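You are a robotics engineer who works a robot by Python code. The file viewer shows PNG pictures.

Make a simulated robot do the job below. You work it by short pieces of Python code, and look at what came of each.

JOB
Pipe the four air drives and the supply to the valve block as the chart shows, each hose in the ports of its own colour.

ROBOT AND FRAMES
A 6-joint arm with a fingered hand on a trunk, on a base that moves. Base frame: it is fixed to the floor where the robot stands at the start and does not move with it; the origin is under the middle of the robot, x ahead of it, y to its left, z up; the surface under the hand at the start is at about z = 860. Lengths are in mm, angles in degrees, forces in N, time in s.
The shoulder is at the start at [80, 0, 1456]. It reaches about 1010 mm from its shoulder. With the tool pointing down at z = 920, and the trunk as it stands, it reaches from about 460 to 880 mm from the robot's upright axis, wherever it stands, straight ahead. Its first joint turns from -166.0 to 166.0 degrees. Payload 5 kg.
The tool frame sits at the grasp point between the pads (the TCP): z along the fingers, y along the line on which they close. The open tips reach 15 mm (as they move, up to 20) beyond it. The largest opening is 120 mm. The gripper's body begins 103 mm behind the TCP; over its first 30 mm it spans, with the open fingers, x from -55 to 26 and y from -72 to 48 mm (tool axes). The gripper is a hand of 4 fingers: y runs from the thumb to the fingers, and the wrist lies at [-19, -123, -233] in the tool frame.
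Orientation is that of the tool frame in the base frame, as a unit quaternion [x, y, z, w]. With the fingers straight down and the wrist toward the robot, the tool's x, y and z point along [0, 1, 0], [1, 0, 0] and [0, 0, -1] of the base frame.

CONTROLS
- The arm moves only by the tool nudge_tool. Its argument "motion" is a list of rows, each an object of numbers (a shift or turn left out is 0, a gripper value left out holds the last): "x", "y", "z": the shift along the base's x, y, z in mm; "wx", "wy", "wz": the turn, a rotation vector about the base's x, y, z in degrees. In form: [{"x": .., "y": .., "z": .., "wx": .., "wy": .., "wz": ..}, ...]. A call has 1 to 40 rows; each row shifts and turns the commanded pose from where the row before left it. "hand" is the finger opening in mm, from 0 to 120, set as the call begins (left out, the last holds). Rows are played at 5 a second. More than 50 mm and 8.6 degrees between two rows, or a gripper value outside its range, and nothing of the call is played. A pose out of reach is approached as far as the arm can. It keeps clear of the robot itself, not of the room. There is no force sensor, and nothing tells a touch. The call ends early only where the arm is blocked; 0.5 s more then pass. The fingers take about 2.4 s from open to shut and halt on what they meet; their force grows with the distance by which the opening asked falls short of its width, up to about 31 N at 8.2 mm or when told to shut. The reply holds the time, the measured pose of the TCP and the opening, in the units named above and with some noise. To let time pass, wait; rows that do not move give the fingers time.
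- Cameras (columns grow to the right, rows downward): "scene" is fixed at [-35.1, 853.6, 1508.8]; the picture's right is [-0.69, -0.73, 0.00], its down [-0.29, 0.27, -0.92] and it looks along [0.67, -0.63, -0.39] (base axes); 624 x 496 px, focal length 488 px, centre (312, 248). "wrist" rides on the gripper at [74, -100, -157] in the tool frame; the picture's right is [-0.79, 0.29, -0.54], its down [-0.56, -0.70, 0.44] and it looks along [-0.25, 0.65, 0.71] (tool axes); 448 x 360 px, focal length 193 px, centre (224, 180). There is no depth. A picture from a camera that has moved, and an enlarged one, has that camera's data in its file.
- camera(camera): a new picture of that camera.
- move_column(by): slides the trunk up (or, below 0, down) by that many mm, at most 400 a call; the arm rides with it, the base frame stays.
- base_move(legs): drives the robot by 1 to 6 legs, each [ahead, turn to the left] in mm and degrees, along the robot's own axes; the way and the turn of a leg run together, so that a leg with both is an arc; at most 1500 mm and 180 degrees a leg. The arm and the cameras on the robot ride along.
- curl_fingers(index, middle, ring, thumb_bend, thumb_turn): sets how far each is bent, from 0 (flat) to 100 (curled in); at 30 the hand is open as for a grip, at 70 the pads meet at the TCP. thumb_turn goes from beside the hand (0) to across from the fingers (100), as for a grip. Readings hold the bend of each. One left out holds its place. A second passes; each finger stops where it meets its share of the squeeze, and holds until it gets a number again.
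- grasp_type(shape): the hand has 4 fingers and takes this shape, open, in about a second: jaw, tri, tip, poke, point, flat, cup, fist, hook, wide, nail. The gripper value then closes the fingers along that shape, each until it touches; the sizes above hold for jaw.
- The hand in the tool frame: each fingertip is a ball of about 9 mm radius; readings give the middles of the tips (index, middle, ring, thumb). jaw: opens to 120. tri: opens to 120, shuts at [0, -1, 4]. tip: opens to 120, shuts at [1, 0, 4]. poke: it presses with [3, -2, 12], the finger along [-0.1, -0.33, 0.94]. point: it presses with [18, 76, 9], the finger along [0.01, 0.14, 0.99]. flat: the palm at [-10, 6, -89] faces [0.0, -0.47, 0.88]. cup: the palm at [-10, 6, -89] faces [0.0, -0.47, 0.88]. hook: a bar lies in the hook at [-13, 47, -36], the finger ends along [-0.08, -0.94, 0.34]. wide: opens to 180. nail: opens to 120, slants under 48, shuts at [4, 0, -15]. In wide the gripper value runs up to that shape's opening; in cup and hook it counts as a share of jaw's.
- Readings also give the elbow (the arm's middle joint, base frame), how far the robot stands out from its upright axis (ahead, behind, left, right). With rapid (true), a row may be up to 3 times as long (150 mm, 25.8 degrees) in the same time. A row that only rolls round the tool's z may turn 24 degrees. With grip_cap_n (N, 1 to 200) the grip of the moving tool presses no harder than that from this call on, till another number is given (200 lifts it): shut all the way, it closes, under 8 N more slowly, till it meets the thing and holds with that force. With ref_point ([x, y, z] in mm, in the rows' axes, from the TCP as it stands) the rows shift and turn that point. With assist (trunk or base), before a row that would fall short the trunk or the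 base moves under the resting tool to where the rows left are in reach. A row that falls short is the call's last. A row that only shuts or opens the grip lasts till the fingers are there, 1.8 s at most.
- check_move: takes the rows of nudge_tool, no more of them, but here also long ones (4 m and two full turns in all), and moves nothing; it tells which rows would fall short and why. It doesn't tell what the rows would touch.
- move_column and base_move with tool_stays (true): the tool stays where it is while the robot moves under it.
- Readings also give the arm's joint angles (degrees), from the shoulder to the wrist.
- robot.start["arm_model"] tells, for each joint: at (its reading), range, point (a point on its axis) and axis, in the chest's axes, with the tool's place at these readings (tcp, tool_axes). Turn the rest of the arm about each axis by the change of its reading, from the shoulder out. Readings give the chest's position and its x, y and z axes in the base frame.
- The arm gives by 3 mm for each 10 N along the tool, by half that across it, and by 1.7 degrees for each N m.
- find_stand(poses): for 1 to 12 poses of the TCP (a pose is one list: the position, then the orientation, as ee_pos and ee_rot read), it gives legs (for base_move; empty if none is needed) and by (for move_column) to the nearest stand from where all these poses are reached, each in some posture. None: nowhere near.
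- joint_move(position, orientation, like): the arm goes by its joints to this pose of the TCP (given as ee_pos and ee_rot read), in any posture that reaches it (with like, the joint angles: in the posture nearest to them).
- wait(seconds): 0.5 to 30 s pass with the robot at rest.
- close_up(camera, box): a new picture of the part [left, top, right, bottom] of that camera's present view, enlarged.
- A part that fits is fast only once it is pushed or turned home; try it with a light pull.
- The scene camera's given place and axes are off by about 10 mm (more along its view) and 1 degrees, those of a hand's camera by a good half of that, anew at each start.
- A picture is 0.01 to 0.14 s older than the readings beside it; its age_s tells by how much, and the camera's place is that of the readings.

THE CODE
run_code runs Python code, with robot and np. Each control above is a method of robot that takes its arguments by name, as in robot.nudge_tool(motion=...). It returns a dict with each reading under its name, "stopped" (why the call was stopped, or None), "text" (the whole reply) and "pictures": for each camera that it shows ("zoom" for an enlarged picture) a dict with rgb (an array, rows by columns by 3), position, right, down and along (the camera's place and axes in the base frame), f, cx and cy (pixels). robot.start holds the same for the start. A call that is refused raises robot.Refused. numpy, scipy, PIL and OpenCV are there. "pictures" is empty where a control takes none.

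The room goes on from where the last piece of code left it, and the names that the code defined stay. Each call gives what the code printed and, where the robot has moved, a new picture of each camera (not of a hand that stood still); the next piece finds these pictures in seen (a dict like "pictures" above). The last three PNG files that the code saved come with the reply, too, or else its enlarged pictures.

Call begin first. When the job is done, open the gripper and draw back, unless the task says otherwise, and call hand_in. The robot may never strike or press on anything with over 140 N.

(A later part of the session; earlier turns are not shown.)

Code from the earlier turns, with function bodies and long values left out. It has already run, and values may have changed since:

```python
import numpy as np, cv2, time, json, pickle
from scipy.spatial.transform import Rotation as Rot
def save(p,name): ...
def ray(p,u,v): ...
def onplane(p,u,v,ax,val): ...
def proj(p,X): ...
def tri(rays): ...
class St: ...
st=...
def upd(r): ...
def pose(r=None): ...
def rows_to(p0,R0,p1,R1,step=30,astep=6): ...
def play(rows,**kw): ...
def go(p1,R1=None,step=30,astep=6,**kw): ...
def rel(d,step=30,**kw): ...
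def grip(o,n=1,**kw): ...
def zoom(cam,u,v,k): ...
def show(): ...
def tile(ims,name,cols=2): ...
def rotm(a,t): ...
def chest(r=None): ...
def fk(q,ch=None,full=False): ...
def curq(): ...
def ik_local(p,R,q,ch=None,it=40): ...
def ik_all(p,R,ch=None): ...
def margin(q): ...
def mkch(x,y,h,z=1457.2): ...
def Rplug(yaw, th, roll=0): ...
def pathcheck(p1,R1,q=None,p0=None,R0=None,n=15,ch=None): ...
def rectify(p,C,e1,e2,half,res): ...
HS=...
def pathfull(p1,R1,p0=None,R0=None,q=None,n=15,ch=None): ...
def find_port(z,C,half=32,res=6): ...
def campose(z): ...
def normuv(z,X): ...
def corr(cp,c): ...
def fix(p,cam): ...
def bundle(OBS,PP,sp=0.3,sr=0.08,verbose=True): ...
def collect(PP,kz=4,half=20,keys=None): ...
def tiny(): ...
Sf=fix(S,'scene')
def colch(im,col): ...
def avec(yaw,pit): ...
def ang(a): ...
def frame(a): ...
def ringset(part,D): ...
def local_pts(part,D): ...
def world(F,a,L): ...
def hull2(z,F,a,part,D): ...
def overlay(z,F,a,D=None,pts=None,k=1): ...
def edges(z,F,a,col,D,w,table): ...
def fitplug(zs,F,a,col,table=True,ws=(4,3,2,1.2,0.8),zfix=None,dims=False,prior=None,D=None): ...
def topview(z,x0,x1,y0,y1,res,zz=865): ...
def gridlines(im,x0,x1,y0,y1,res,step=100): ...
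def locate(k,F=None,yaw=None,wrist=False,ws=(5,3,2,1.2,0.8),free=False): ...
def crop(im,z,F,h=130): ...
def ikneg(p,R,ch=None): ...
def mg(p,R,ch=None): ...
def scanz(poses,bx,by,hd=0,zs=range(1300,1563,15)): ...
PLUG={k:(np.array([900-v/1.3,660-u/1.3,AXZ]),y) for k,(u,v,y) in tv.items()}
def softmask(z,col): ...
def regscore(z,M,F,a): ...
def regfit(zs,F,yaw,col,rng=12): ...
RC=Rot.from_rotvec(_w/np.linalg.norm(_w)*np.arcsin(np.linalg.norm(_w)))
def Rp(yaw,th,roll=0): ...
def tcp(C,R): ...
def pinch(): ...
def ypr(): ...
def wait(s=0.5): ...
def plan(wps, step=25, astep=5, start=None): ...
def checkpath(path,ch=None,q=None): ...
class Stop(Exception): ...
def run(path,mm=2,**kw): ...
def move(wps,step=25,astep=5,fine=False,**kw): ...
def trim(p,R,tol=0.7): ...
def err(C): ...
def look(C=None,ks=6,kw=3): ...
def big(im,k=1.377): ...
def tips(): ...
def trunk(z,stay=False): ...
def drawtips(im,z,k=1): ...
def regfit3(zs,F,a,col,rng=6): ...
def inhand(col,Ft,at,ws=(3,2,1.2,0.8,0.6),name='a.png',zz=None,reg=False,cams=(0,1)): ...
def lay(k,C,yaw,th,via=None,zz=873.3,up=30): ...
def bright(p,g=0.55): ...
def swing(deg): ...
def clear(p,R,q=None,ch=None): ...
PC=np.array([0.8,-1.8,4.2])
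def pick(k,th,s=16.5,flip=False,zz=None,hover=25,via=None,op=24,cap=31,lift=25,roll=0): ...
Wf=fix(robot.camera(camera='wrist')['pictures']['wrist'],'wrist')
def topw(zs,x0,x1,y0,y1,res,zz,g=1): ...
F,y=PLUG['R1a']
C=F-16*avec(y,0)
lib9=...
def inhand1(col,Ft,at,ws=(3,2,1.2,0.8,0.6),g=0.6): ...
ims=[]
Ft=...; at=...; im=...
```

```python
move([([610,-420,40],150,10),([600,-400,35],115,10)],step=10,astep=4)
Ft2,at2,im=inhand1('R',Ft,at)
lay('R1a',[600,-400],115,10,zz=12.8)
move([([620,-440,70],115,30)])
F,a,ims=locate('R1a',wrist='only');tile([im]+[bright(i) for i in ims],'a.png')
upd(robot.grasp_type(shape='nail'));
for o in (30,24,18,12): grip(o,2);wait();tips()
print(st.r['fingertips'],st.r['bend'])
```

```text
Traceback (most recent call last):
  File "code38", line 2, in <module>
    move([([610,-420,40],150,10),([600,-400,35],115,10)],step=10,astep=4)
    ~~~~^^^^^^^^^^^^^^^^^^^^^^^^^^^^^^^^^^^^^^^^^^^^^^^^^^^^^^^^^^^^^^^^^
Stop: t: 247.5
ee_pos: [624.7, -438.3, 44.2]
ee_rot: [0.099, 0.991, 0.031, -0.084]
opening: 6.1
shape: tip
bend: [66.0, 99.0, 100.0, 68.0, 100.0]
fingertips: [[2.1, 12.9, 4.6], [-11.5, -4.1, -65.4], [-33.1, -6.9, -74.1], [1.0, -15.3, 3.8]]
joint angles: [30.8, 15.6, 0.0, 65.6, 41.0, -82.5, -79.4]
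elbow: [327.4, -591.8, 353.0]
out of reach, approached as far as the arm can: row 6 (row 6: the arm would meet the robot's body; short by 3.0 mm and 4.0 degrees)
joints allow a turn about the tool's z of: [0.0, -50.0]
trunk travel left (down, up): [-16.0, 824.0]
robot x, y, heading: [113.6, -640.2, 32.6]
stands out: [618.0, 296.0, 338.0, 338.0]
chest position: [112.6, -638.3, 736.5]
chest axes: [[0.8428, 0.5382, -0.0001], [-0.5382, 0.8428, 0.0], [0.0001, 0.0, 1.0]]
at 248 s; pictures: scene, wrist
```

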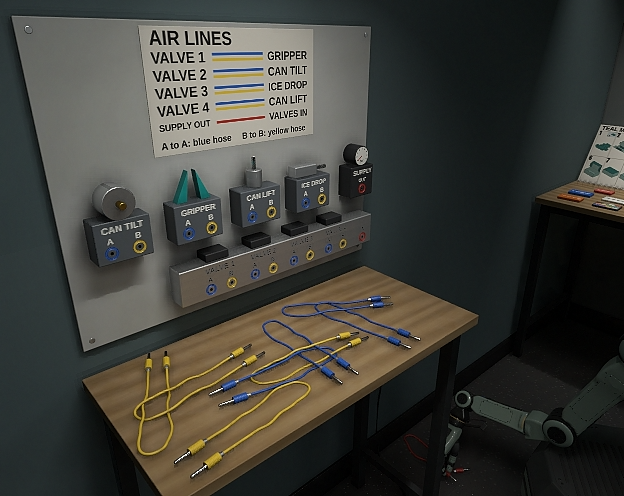

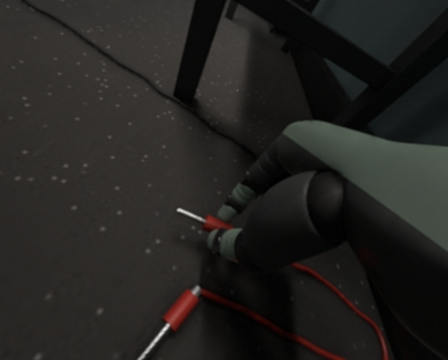

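```python
def elbowz(C,yaw,th,z=None):
    c,Rc=chest();c=c.copy();c[2]=z or c[2];q=ikneg(tcp(C,Rp(yaw,th)),Rp(yaw,th),(c,Rc))
    return None if q is None else (int(margin(q)),int(fk(q,(c,Rc),True)[2][2][2]))
print(elbowz(pinch(),ypr()[0],10))
for z in (750,770,790): print(z,[elbowz([670,-380,h],125,t,z) for h,t in ((12,10),(40,10),(-5,32),(60,32))],elbowz(pinch(),ypr()[0],10,z))
trunk(770,True)
move([([650,-410,40],150,10),([670,-380,35],125,10)],step=10,astep=4)
Ft2,at2,im=inhand1('R',Ft,at)
lay('R1a',[670,-380],125,10,zz=12.8)
move([([690,-410,60],125,30)])
F,a,ims=locate('R1a',wrist='only');tile([im]+[bright(i) for i in ims],'a.png')
upd(robot.grasp_type(shape='nail'));
for o in (30,24,18,12): grip(o,2);wait();tips()
print(st.r['fingertips'],st.r['bend'])
```

```text
(32, 354)
750 [(65, 353), (66, 351), (38, 382), (54, 364)] (34, 370)
770 [(60, 375), (67, 372), (25, 418), (55, 387)] (37, 393)
790 [(54, 399), (62, 394), None, (48, 412)] (40, 418)
t 252.8 th 19.2 side -1.8 s -18.8 off [-1.8 -0.1  5.1] [62] [64] op 6.9 [2.1, 12.9, 4.6] [0.4, -15.5, 4.4]
R1a [ 653.  -367.7    7.4] [149.3  -0.6] {'n': [86], 'N': [88], 'med': [0.14], 'reg': 0.94}
open 31.5 idx [4.4, 25.0, -14.8] thumb [2.6, -25.2, -16.7]
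open 23.9 idx [3.3, 20.3, -14.7] thumb [3.0, -21.5, -16.0]
open 18.5 idx [4.8, 18.5, -14.9] thumb [2.7, -19.4, -17.5]
open 12.4 idx [4.9, 16.3, -15.4] thumb [4.2, -15.8, -15.9]
[[4.9, 16.3, -15.4], [-11.7, -4.1, -56.3], [-32.0, -9.5, -65.9], [4.2, -15.8, -15.9]] [73.0, 93.0, 95.0, 48.0, 100.0]
at 269 s; pictures: scene, wrist, a.png
```

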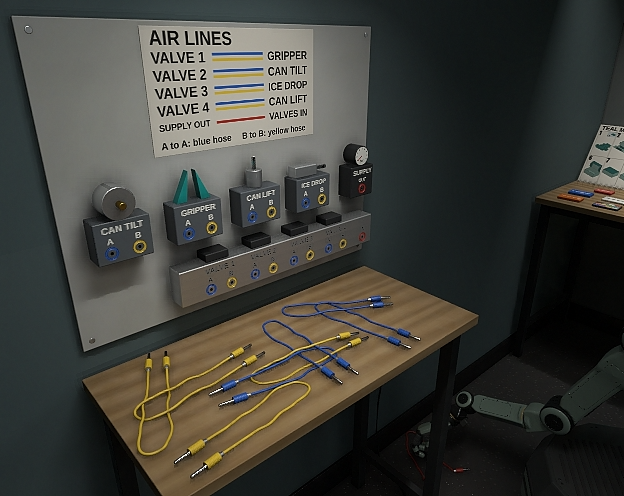

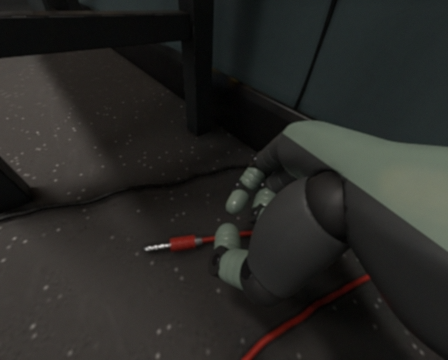

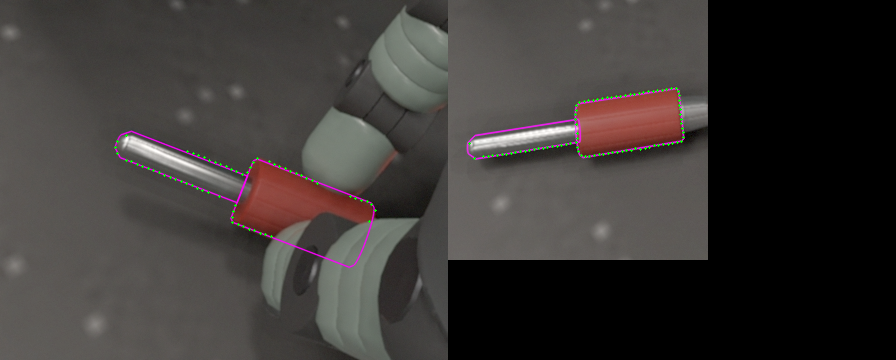

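```python
lib9+=r'''
def mode(sh,set=True):
    global PC,RC,HS
    if sh=='nail':
        PC=np.array([4.0,-0.6,-15.7]);l=np.array([1.3,33,1.3])
        HS=np.array([[4,21,-15,9],[3,-21,-16,10],[3,42,-19,11],[2,-50,-19,11],[2,54,-45,12],[0,-62,-55,16],[-14,35,-48,12],[-36,35,-50,12],[-36,5,-44,11],[-45,35,-85,16],[12,35,-85,16],[10,-50,-90,22],[-45,-20,-120,20],[-20,-70,-160,45],[74,-100,-157,22],[-19,-123,-233,60]],float)
    else:
        PC=np.array([0.8,-1.8,4.2]);l=np.array([1.8,32.5,1.7])
        HS=np.array([[1,21,4,9],[0,-22,4,10],[0,30,-10,10],[0,-36,-14,11],[0,33,-38,12],[0,-55,-48,16],[-14,35,-45,12],[-36,35,-48,12],[-36,5,-44,11],[-45,35,-85,16],[12,35,-85,16],[10,-50,-90,22],[-45,-20,-120,20],[-20,-70,-160,45],[74,-100,-157,22],[-19,-123,-233,60]],float)
    l/=np.linalg.norm(l);w=np.cross(l,[0,1,0]);RC=Rot.from_rotvec(w/np.linalg.norm(w)*np.arcsin(np.linalg.norm(w)))
    if set and st.r['shape']!=sh: upd(robot.grasp_type(shape=sh));grip(24,2)
'''
exec(lib9);open('lib9.py','w').write(lib9)
mode('nail');grip(24,2)
F,y=PLUG['R1a'];C=F-16*avec(y,0)
print([elbowz([C[0],C[1],h],y,30,z) for h in (9,50) for z in (770,755,740)])
trunk(745,True)
Ft,at=pick('R1a',30,s=15,cap=8,zz=9.5,lift=30)
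Ft=Ft+pose()[1].inv().apply([0,0,1])
Ft,at,im=inhand1('R',Ft,at)
z=look(None,10,3)[0]
tile([big(im),bright(z)],'a.png')
```

```text
[None, None, None, None, (20, 441), (32, 407)]
Traceback (most recent call last):
  File "code40", line 19, in <module>
    Ft,at=pick('R1a',30,s=15,cap=8,zz=9.5,lift=30)
          ~~~~^^^^^^^^^^^^^^^^^^^^^^^^^^^^^^^^^^^^
Stop: path not ok {'m': -99, 'j': 99, 'cz': 0, 'cx': 0, 'at': array([ 662.7, -372.2,   18.9])}
at 272 s; pictures: scene, wrist
```

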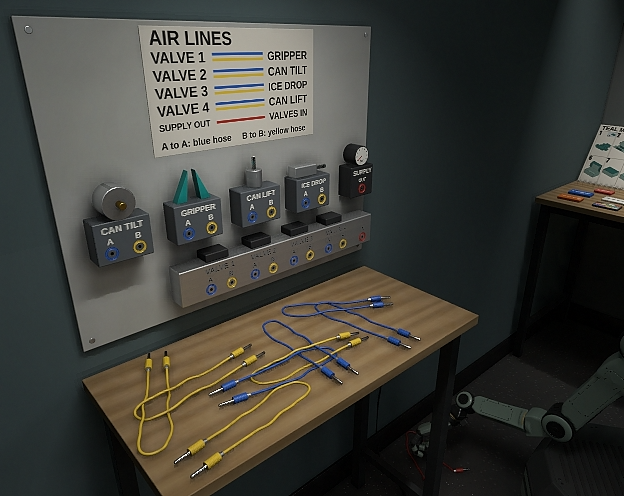

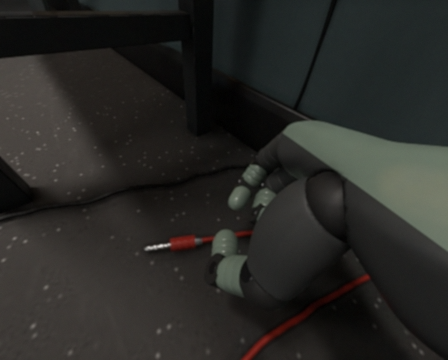

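```python
move([([680,-400,70],145,30)])
r=upd(robot.base_move(legs=[[65,0]],tool_stays=True));wait();print(r['robot x, y, heading'],r['stopped'],pinch())
F,a,ims=locate('R1a',wrist='only')
F,y=PLUG['R1a'];C=F-16*avec(y,0)
print([elbowz([C[0],C[1],h],y,30,z) for h in (9,50) for z in (770,755,740)])
Ft,at=pick('R1a',30,s=15,cap=8,zz=9.5,lift=30)
Ft=Ft+pose()[1].inv().apply([0,0,1])
Ft,at,im=inhand1('R',Ft,at)
z=look(None,10,3)[0]
tile([big(im),bright(z)],'a.png')
```

```text
[168.1, -604.7, 32.6] None [ 679.6 -399.6   68.7]
R1a [ 652.8 -369.2    7.4] [149.6  -0.6] {'n': [68], 'N': [69], 'med': [0.13], 'reg': 0.73}
[None, (29, 403), (37, 377), (42, 402), (39, 381), (37, 362)]
Traceback (most recent call last):
  File "code41", line 7, in <module>
    Ft,at=pick('R1a',30,s=15,cap=8,zz=9.5,lift=30)
          ~~~~^^^^^^^^^^^^^^^^^^^^^^^^^^^^^^^^^^^^
Stop: t: 276.9
ee_pos: [671.7, -390.4, 43.9]
ee_rot: [0.302, 0.917, 0.089, -0.243]
opening: 23.5
shape: nail
bend: [72.0, 93.0, 95.0, 48.0, 100.0]
fingertips: [[4.6, 21.6, -14.6], [-11.7, -4.1, -56.3], [-32.0, -9.5, -65.9], [2.9, -22.1, -16.1]]
joint angles: [33.8, 16.9, 0.0, 56.4, 48.7, -77.0, -57.8]
elbow: [387.6, -563.3, 367.6]
out of reach, approached as far as the arm can: row 1 (row 1: the arm would meet the robot's body; short by 9.0 mm and 1.0 degrees)
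joints allow a turn about the tool's z of: [0.0, -20.0]
trunk travel left (down, up): [-26.0, 814.0]
robot x, y, heading: [167.9, -604.8, 32.6]
stands out: [616.0, 296.0, 338.0, 338.0]
chest position: [166.9, -603.4, 745.9]
chest axes: [[0.8427, 0.5384, 0.0], [-0.5384, 0.8427, 0.0001], [0.0, -0.0001, 1.0]]
at 277 s; pictures: scene, wrist, 488_zoom.png, 490_zoom.png
```

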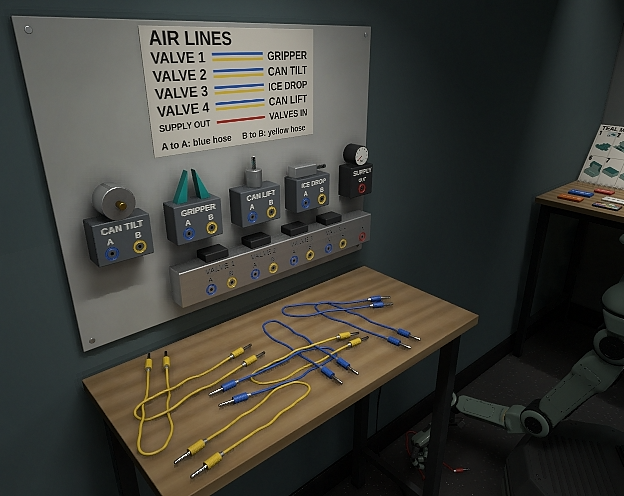

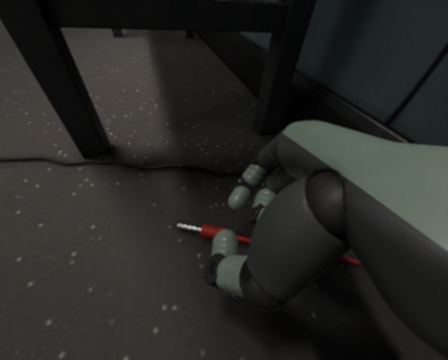

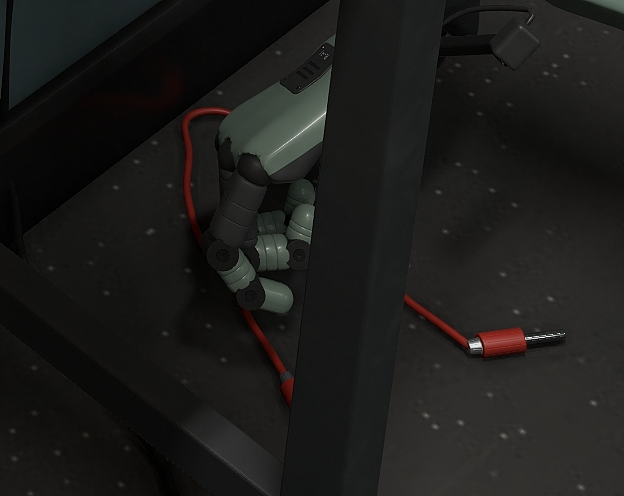

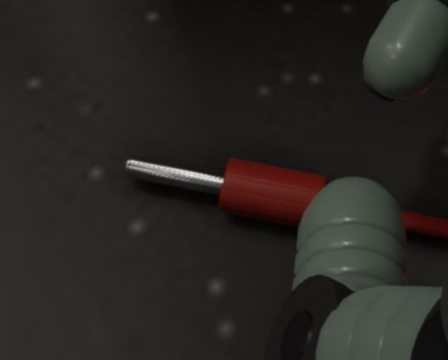

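```python
r=upd(robot.move_column(by=11));wait();print(r['chest position'])
Ft,at=pick('R1a',30,s=15,cap=8,zz=9.5,lift=30)
Ft=Ft+pose()[1].inv().apply([0,0,1])
Ft,at,im=inhand1('R',Ft,at)
z=look(None,10,3)[0]
tile([big(im),bright(z)],'a.png')
```

```text
[166.9, -602.8, 756.3]
pick err [-0.5  1.1  1. ] open 7.7 idx [5.3, 9.4, -14.6] thumb [3.9, -18.6, -16.8]
open 7.2 idx [5.1, 10.7, -13.6] thumb [2.4, -17.8, -15.8]
t 286.6 th 29.1 side -4.8 s -15.1 off [-3.3 -1.2  5.7] [58] [66] op 7.2 [5.1, 10.7, -13.6] [2.4, -17.8, -15.8]
at 287 s; pictures: scene, wrist, a.png
```

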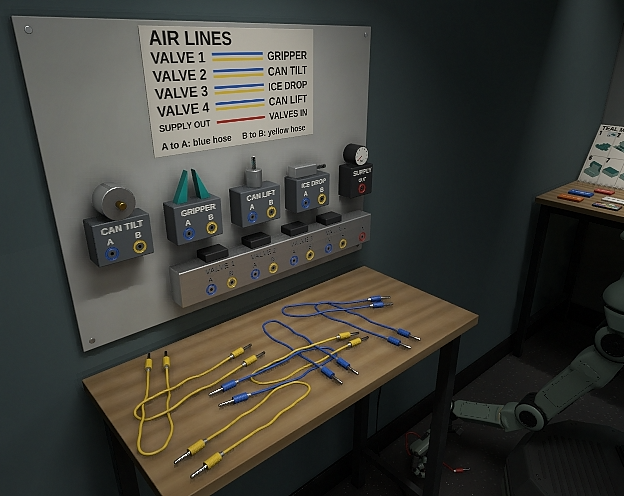

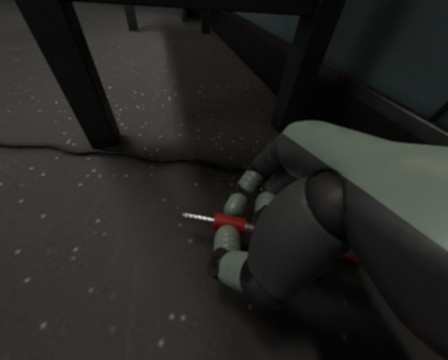

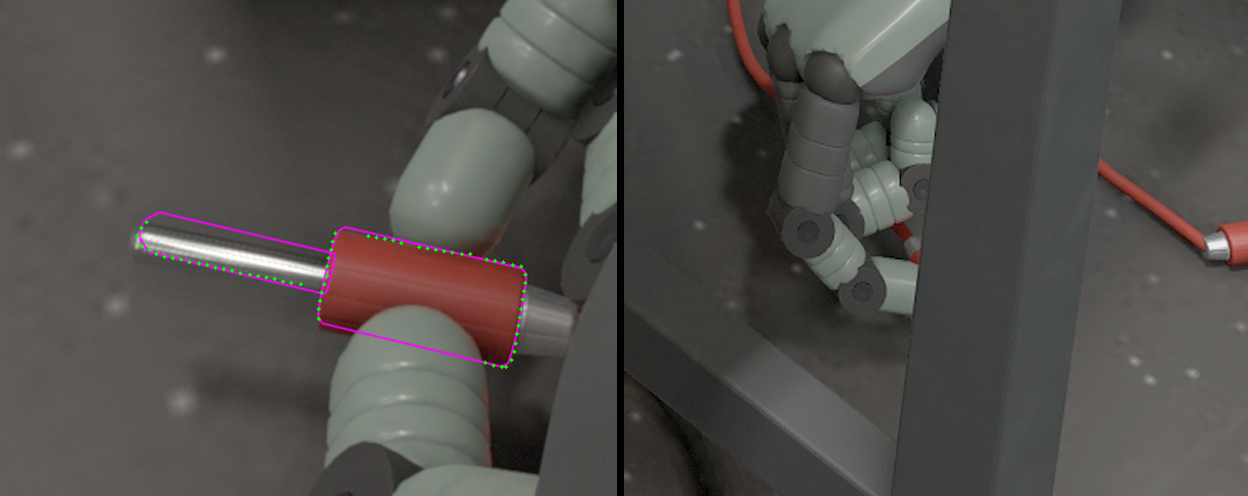

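```python
PC=np.array([4.0,-3.0,-15.7])
def snap(): 
    z=zoom('wrist',222,220,5);im=bright(z,0.6)
    for x in range(0,448,56): im[::6,x]=255
    for y_ in range(0,360,60): im[y_,::6]=255
    return im
ims=[snap()]
move([([660,-380,110],145,30)],step=10);ims.append(snap());tips()
r=upd(robot.move_column(by=100));wait();ims.append(snap());tips()
move([([620,-420,210],130,30),([660,-450,210],145,30),([630,-430,210],135,30)],step=25);ims.append(snap());tips()
r=upd(robot.move_column(by=100));wait();ims.append(snap());tips()
r=upd(robot.move_column(by=100));wait(2);ims.append(snap());tips()
tile(ims,'a.png',3)
```

```text
open 7.2 idx [5.1, 10.7, -13.6] thumb [2.4, -17.8, -15.8]
open 7.3 idx [5.1, 10.7, -13.6] thumb [2.4, -17.8, -15.8]
open 7.8 idx [5.0, 10.7, -13.1] thumb [3.4, -17.6, -16.9]
open 7.9 idx [5.0, 10.7, -13.1] thumb [3.4, -17.6, -16.9]
open 7.9 idx [4.8, 10.9, -15.5] thumb [3.4, -17.6, -16.9]
at 301 s; pictures: scene, wrist, a.png
```

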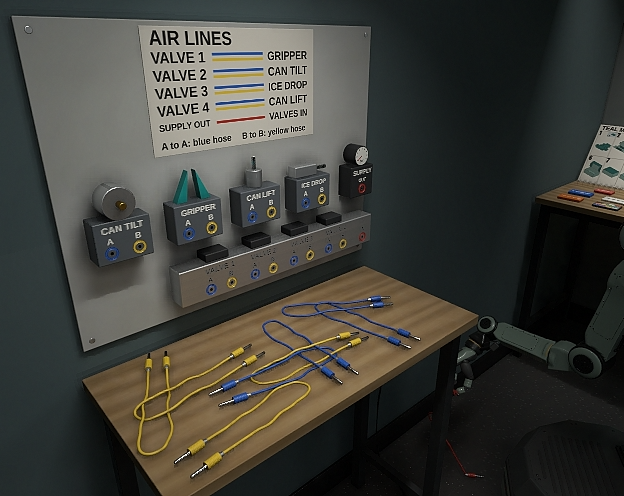

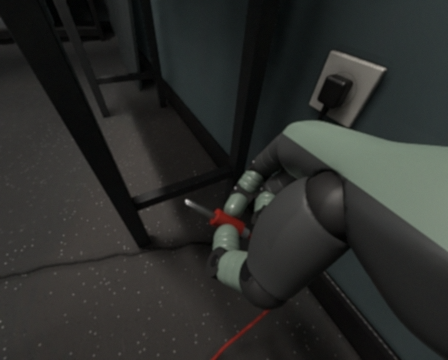

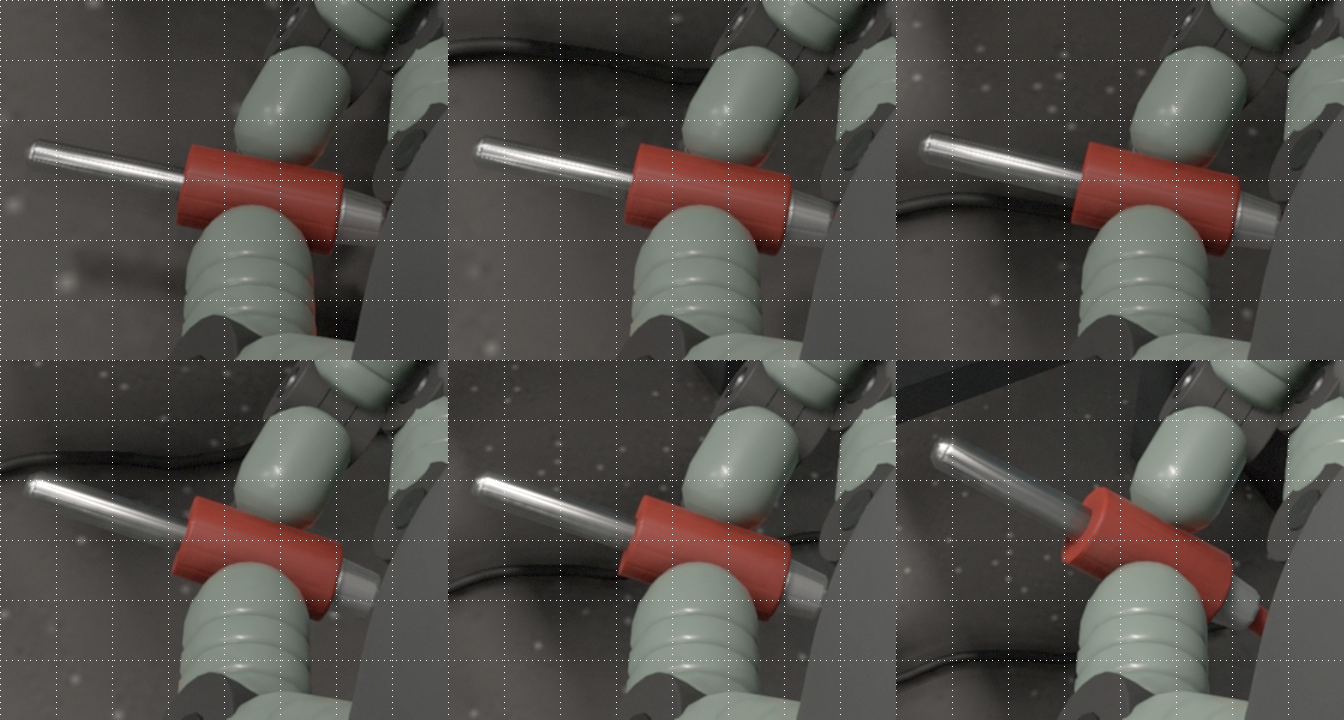

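```python
r=upd(robot.move_column(by=-300));wait()
move([([640,-390,60],140,30),([640,-370,28],140,25)],step=10)
ims=[snap()]
rel([0,0,12.5-pinch()[2]],step=3);wait();ims.append(snap())
grip(26,2);rel([0,0,45],step=10);wait()
Wf=fix(robot.camera(camera='wrist')['pictures']['wrist'],'wrist')
tile(ims+[topw([Wf],520,780,-560,-280,1.4,7,0.55)],'a.png',3);print(pinch())
```

```text
Traceback (most recent call last):
  File "code44", line 3, in <module>
    move([([640,-390,60],140,30),([640,-370,28],140,25)],step=10)
    ~~~~^^^^^^^^^^^^^^^^^^^^^^^^^^^^^^^^^^^^^^^^^^^^^^^^^^^^^^^^^
Stop: t: 307.9
ee_pos: [637.7, -378.4, 29.0]
ee_rot: [0.353, 0.904, 0.097, -0.219]
opening: 6.4
shape: nail
bend: [75.0, 98.0, 100.0, 48.0, 100.0]
fingertips: [[4.7, 9.9, -14.1], [-11.0, -4.0, -65.1], [-33.0, -7.1, -73.3], [3.1, -17.5, -15.7]]
joint angles: [32.0, 10.9, 0.0, 55.0, 50.8, -64.9, -59.7]
elbow: [348.5, -560.2, 398.7]
out of reach, approached as far as the arm can: row 13 (row 13: the arm would meet the robot's body; short by 9.0 mm and 1.0 degrees)
joints allow a turn about the tool's z of: [0.0, -20.0]
trunk travel left (down, up): [-68.0, 772.0]
robot x, y, heading: [168.0, -604.8, 32.6]
stands out: [584.0, 296.0, 338.0, 338.0]
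chest position: [166.3, -603.2, 791.2]
chest axes: [[0.8427, 0.5384, 0.0001], [-0.5384, 0.8427, 0.0], [-0.0001, 0.0, 1.0]]
at 308 s; pictures: scene, wrist
```

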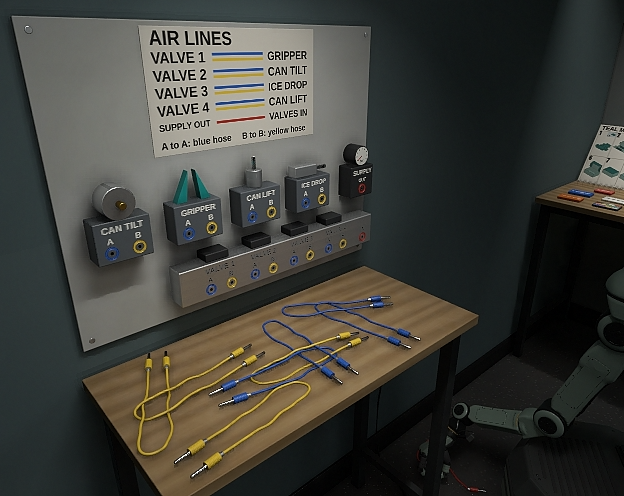

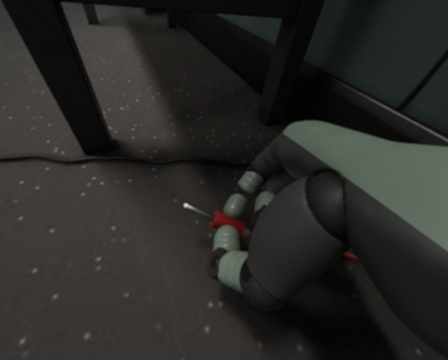

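```python
move([([670,-378,75],150,30)],step=10);print(st.r['chest position'])
r=upd(robot.move_column(by=float(756-st.r['chest position'][2])));wait();print(pinch())
move([([670,-378,25],150,30)],step=10)
ims=[snap()]
rel([0,0,12-pinch()[2]],step=3);wait();ims.append(snap());print(pinch())
grip(26,2);rel([0,0,45],step=10);wait()
Wf=fix(robot.camera(camera='wrist')['pictures']['wrist'],'wrist')
tile(ims+[topw([Wf],520,780,-560,-280,1.4,7,0.55)],'a.png',3);print(pinch())
```

```text
[166.4, -603.2, 791.2]
[ 671.3 -376.    41.1]
[ 667.2 -380.4   11.3]
[ 668.  -378.1   56.4]
at 318 s; pictures: scene, wrist, a.png
```

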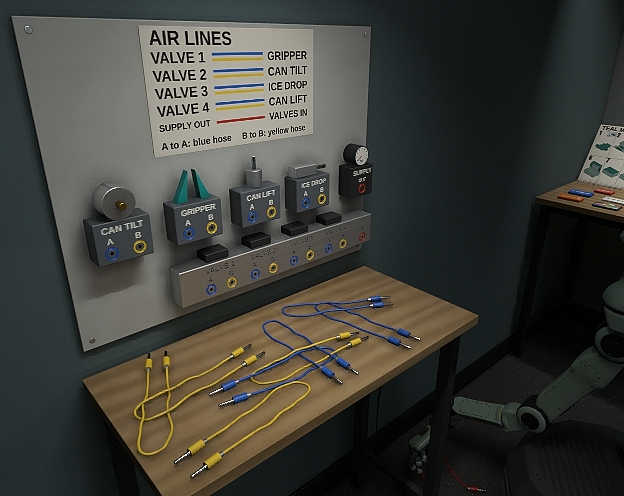

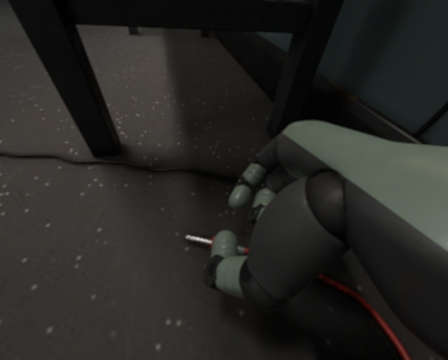

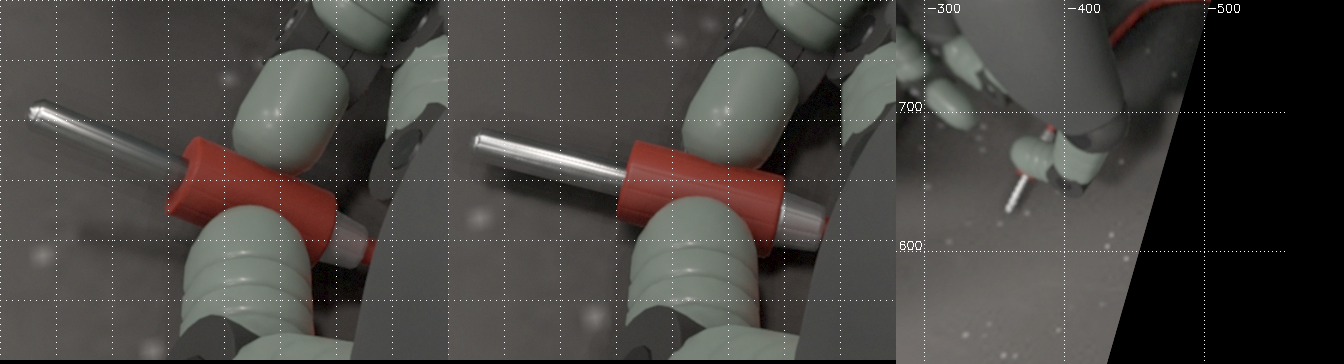

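```python
lib9+=r'''
def pick(k,th,s=15,flip=False,zz=None,hover=25,via=None,op=24,cap=6,cap2=31,lift=25,roll=0):
    F,y=PLUG[k];C=F-s*avec(y,0);C[2]=(F[2]-7.3+9.5) if zz is None else zz;yy=y-180 if flip else y
    if abs(st.r['opening']-op)>3: grip(op)
    move((via or [])+[(C+[0,0,hover],yy,th,roll)]);
    move([(C+[0,0,12],yy,th,roll)],step=8)
    d=C-pinch();rel([d[0],d[1],0]);rel([0,0,d[2]],step=4);wait();e=pinch()-C
    R=pose()[1];p=pose()[0];at=R.inv().apply(avec(y,0));Ft=R.inv().apply(F-p)
    grip(0,3,grip_cap_n=cap);print('pick err',e,end=' ');tips()
    if cap2: grip(0,3,grip_cap_n=cap2)
    rel([0,0,lift],step=6);wait();tips()
    g=(PC-Ft)@at;Ft=PC-g*at+R.inv().apply([0,0,-4.])
    return Ft,at
'''
exec(lib9);open('lib9.py','w').write(lib9)
PLUG['R1a']=(np.array([655,-371,7.3]),150)
move([([690,-375,50],150,30)])
locate('R1a',wrist='only')
Ft,at=pick('R1a',30,lift=30)
ims=[snap()]
move([([660,-380,110],145,30)],step=10);ims.append(snap());tips()
r=upd(robot.move_column(by=100));wait();ims.append(snap());tips()
move([([620,-420,210],130,30),([660,-450,210],145,30),([630,-430,210],135,30)],step=25);ims.append(snap());tips()
r=upd(robot.move_column(by=100));wait();ims.append(snap());tips()
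r=upd(robot.move_column(by=100));wait(2);ims.append(snap());tips()
tile(ims,'a.png',3)
```

```text
R1a [ 646.8 -368.2    7.4] [152.5  -0.3] {'n': [42], 'N': [42], 'med': [0.08], 'reg': 0.47}
pick err [0.8 0.9 2.3] open 8.4 idx [4.5, 11.1, -15.5] thumb [2.9, -18.9, -18.0]
open 6.0 idx [5.9, 9.3, -14.7] thumb [2.9, -19.0, -17.1]
open 5.8 idx [4.3, 9.2, -14.6] thumb [2.9, -19.0, -17.1]
open 5.8 idx [4.3, 9.2, -14.6] thumb [2.9, -19.0, -17.1]
open 4.9 idx [5.8, 9.0, -14.4] thumb [4.0, -18.0, -17.4]
open 4.9 idx [5.8, 9.0, -14.4] thumb [3.1, -17.7, -17.6]
open 4.9 idx [5.8, 9.0, -14.4] thumb [3.1, -17.7, -17.6]
at 344 s; pictures: scene, wrist, a.png
```

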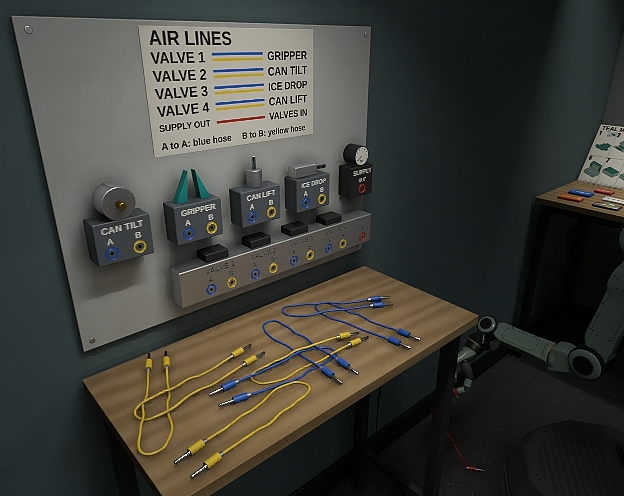

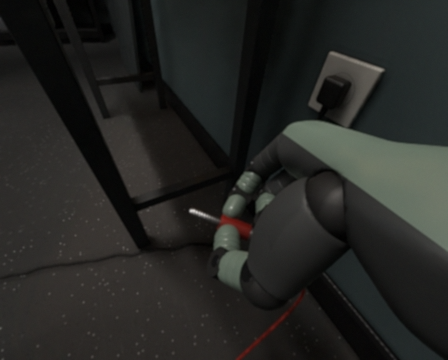

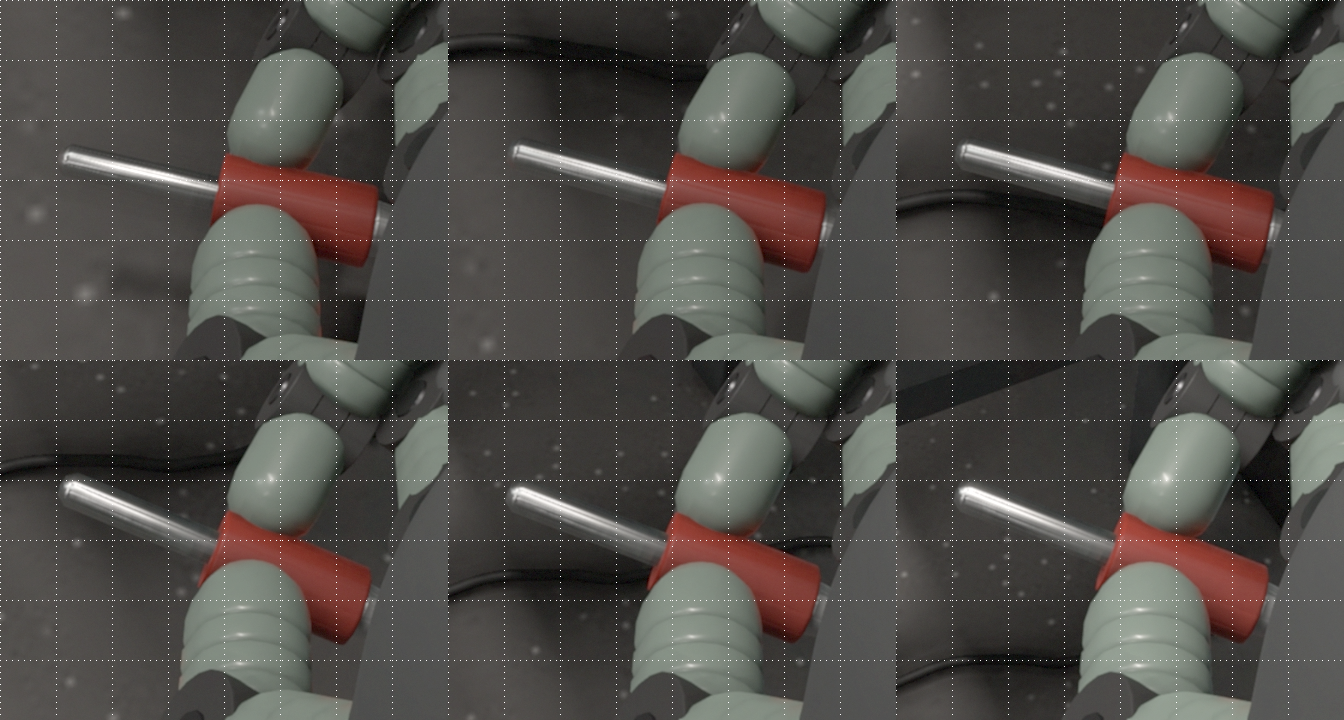

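```python
ims=[]
for d in (100,100,150,150):
    r=upd(robot.move_column(by=d));wait();tips();ims.append(snap())
print(pinch(),st.r['chest position'])
c,Rc=chest()
def chz(z): c,Rc=chest();return np.array([c[0],c[1],z]),Rc
for C_,yw,th in [([580,-430,1200],110,30),([560,-400,1480],100,30),([560,150,1480],90,30),([560,0,1300],90,30),([630,-60,1100],90,30),([700,20,980],90,30),([710,110,872],90,25)]:
    print(C_,[int(mg(tcp(C_,Rp(yw,th)),Rp(yw,th),chz(z))) for z in (1250,1300,1350,1400,1480,1560)])
tile(ims,'a.png',4)
```

```text
open 4.9 idx [5.8, 9.0, -14.4] thumb [3.1, -17.7, -17.6]
open 4.9 idx [5.8, 9.0, -14.4] thumb [3.1, -17.7, -17.6]
open 4.9 idx [5.8, 9.0, -14.4] thumb [3.1, -17.7, -17.6]
open 4.9 idx [5.8, 9.0, -14.4] thumb [3.1, -17.7, -17.6]
[ 631.1 -431.6  907.7] [166.3, -603.3, 1552.5]
[580, -430, 1200] [-26, -24, -20, -14, -1, 5]
[560, -400, 1480] [-39, -39, -39, -39, -39, -36]
[560, 150, 1480] [15, 10, 8, 7, 9, 13]
[560, 0, 1300] [-11, -9, -6, -2, 5, 14]
[630, -60, 1100] [2, 8, 14, 21, 32, 44]
[700, 20, 980] [28, 34, 40, 47, 58, 53]
[710, 110, 872] [47, 50, 40, 23, -99, -99]
at 355 s; pictures: scene, wrist, a.png
```

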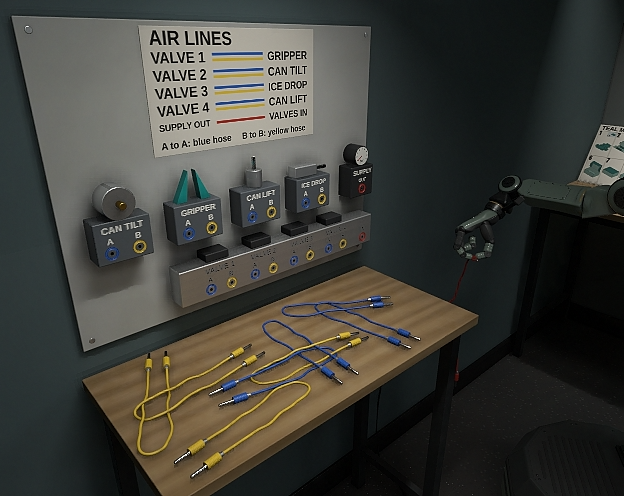

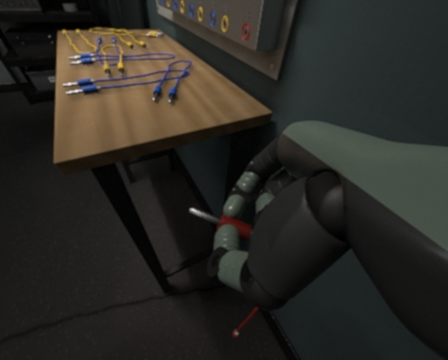

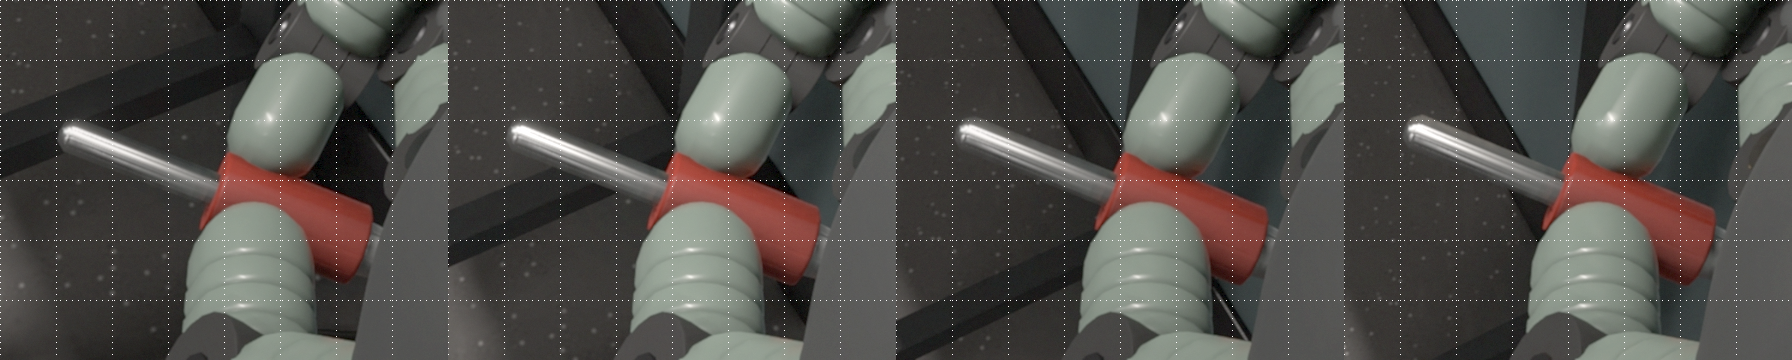

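```python
Wf=fix(robot.camera(camera='wrist')['pictures']['wrist'],'wrist')
print(tri([ray(Sf,457,377),ray(Wf,237,332)]))
for th in (55,70,85):
  print(th)
  for yw in (70,90):
    print(yw,[int(mg(tcp(C_,Rp(yw,th)),Rp(yw,th))) for C_ in ([700,-380,1000],[720,-330,1200],[720,-300,1350],[720,-300,1490],[680,-100,1490],[600,150,1490],[570,0,1300],[630,-60,1100])])
tiny()
```

```text
(array([ 665.4, -494.3,  415.6]), [2.6558406635837843, 2.6558406635839873])
55
70 [44, 19, 8, -1, 10, 26, 30, 48]
90 [50, 25, 14, 2, 11, 30, 28, 46]
70
70 [53, 23, 9, 3, 19, 38, 33, 39]
90 [61, 31, 16, 11, 19, 44, 29, 51]
85
70 [49, 30, 13, 3, 18, 50, 37, 0]
90 [58, 38, 21, 12, 19, 49, 33, 60]
at 356 s; pictures: t.png
```

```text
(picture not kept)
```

```python
wp=[([700,-380,1000],95,60),([725,-330,1200],90,70),([725,-320,1450],90,72)]
print(checkpath(plan(wp,12,2.5)))
move(wp,step=12,astep=2.5);tips();ims=[snap()];print(pinch())
z=zoom('scene',430,200,1.5)
tile([big(ims[0]),z],'a.png')
```

```text
{'m': 12.9, 'j': 2.3, 'cz': 189, 'cx': 33, 'q': array([ 27.4,  24.1, 134.1,  42. , -89.2,  65.2])}
open 4.9 idx [5.8, 9.0, -14.4] thumb [3.1, -17.7, -17.6]
[ 722.5 -318.6 1448.1]
at 370 s; pictures: scene, wrist, a.png
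```

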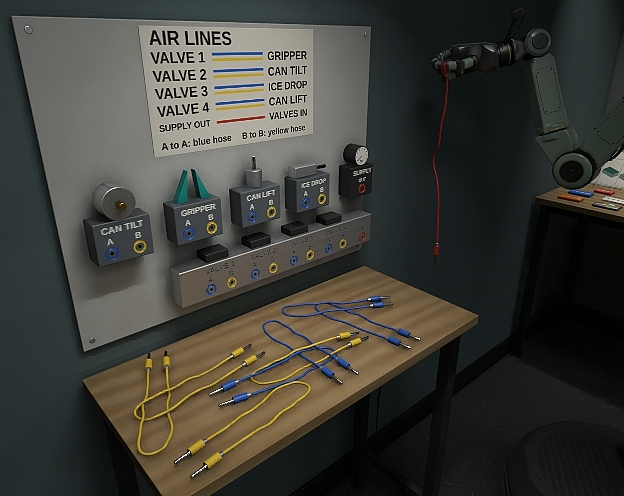

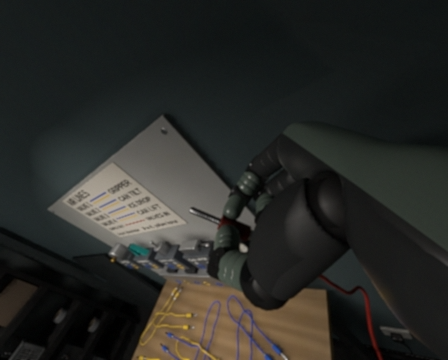

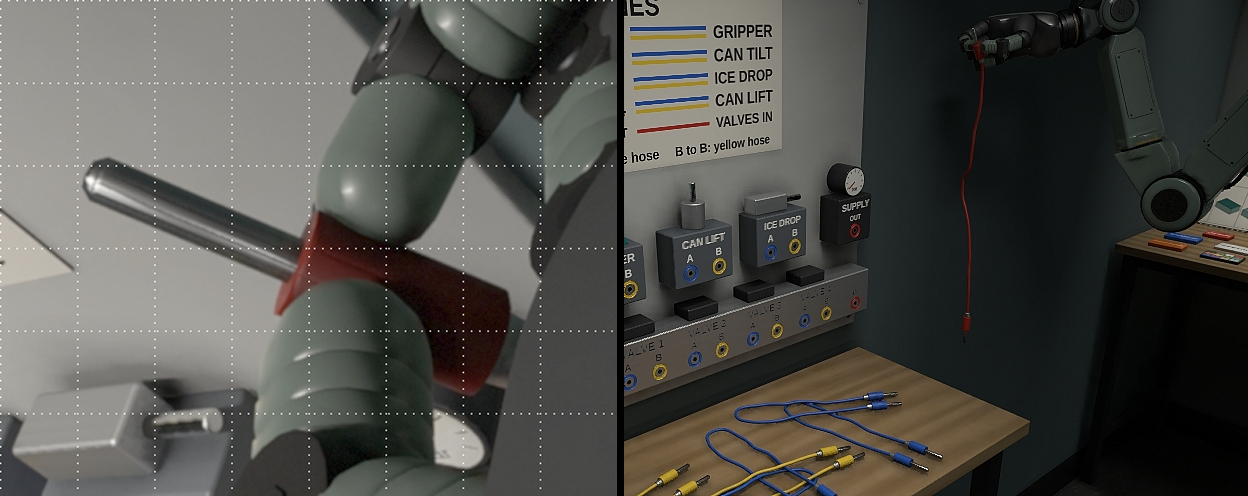

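```python
zf=fix(z,'scene');print(onplane(zf,340,341,0,722),onplane(zf,343,322,0,722))
wp=[([680,-100,1460],90,72),([565,165,1460],90,72)]
print(checkpath(plan(wp,12,2.5)))
move(wp,step=12,astep=2.5);wait(2);tips();print(pinch())
z=fix(zoom('scene',*proj(Sf,[565,150,900]),3),'scene');Wf=fix(robot.camera(camera='wrist')['pictures']['wrist'],'wrist')
tile([big(snap()),z],'a.png')
```

```text
[ 722.  -366.1  881. ] [ 722.  -369.7  922.2]
{'m': 12.1, 'j': 1.9, 'cz': 336, 'cx': 39, 'q': array([ 21.5,  23.7, 134.9,  36.3, -88.1,  67. ])}
open 4.9 idx [5.8, 9.0, -14.4] thumb [3.1, -17.7, -17.6]
[ 568.   162.9 1462.3]
at 383 s; pictures: scene, wrist, a.png
```

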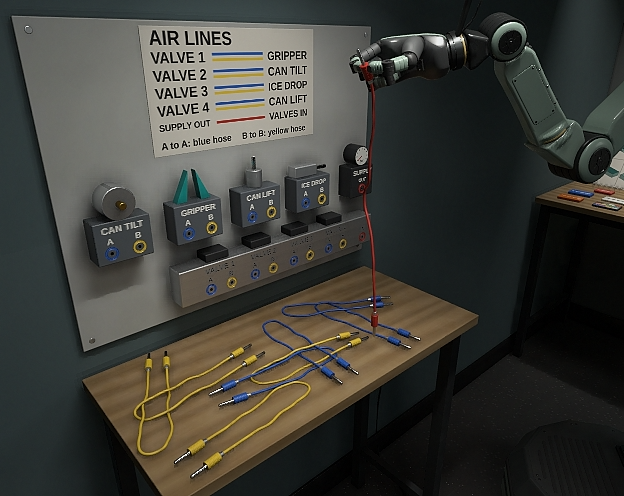

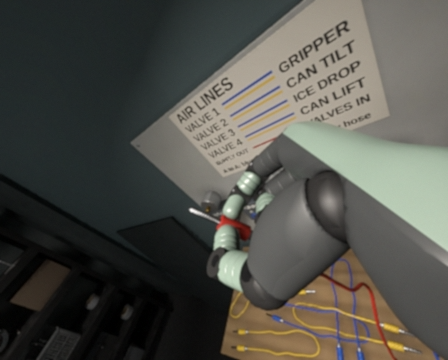

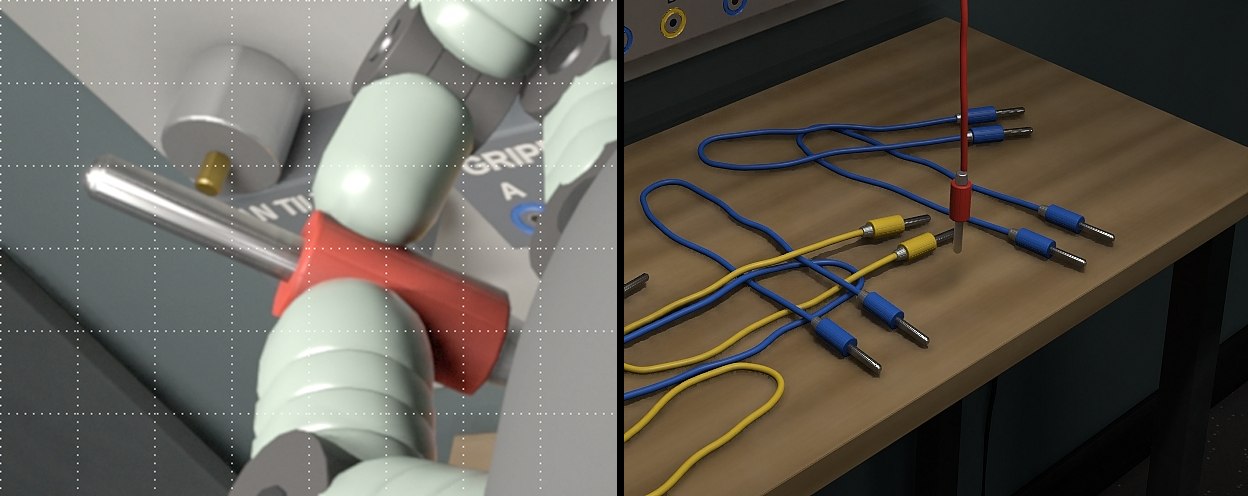

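```python
wp1=[([555,223,1455],90,72),([555,223,1428],90,72),([555,157,1368],90,72),([562,68,1280],90,65)]
wp2=[([625,35,1205],100,58),([690,30,1125],110,50),([722,-25,1060],120,42),([695,-80,1000],130,35),([645,-100,945],145,28),([590,-100,895],160,20)]
print(checkpath(plan(wp1+wp2,10,2.5)))
move(wp1,step=10,astep=2.5);tips()
z=fix(zoom('scene',*proj(Sf,[600,60,900]),3),'scene');save(z,'a.png')
```

```text
{'m': 40.6, 'j': 2.6, 'cz': 25, 'cx': 25, 'q': array([-32.4,  19.9, 106.4, -19.1, -59.1,  91.6])}
open 4.9 idx [5.8, 9.0, -14.4] thumb [4.4, -18.1, -16.8]
at 392 s; pictures: scene, wrist, a.png
```

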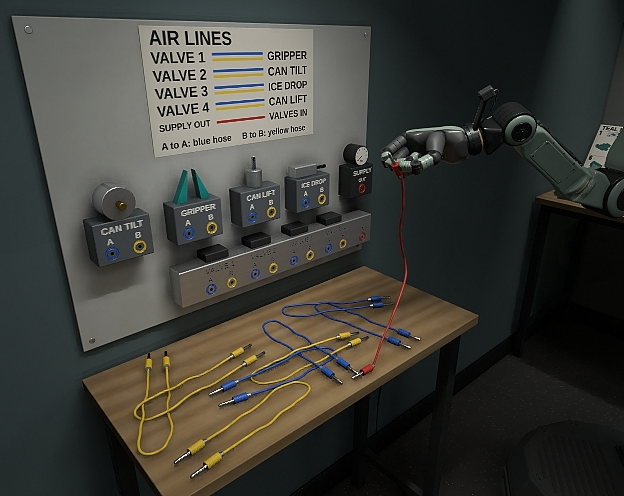

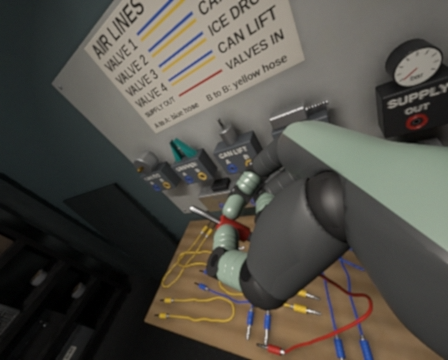

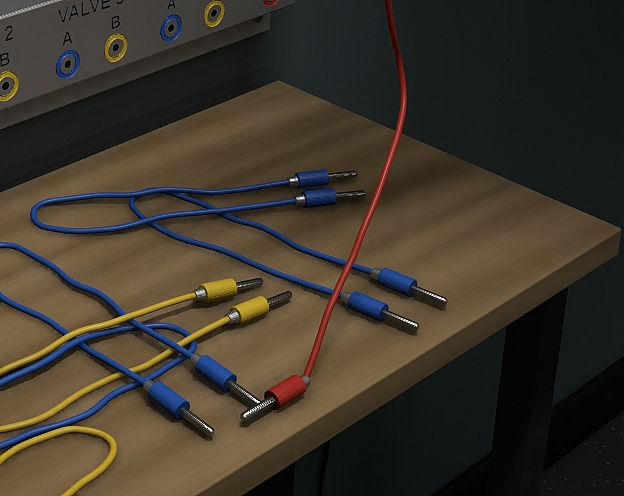

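```python
move([([640,30,1310],95,65),([705,-5,1325],100,62)],step=8,astep=2.5);tips()
z=fix(zoom('scene',*proj(Sf,[600,60,900]),3),'scene');save(z,'a.png')
```

```text
open 4.6 idx [5.8, 9.0, -14.4] thumb [2.9, -18.0, -17.5]
at 397 s; pictures: scene, wrist, a.png
```

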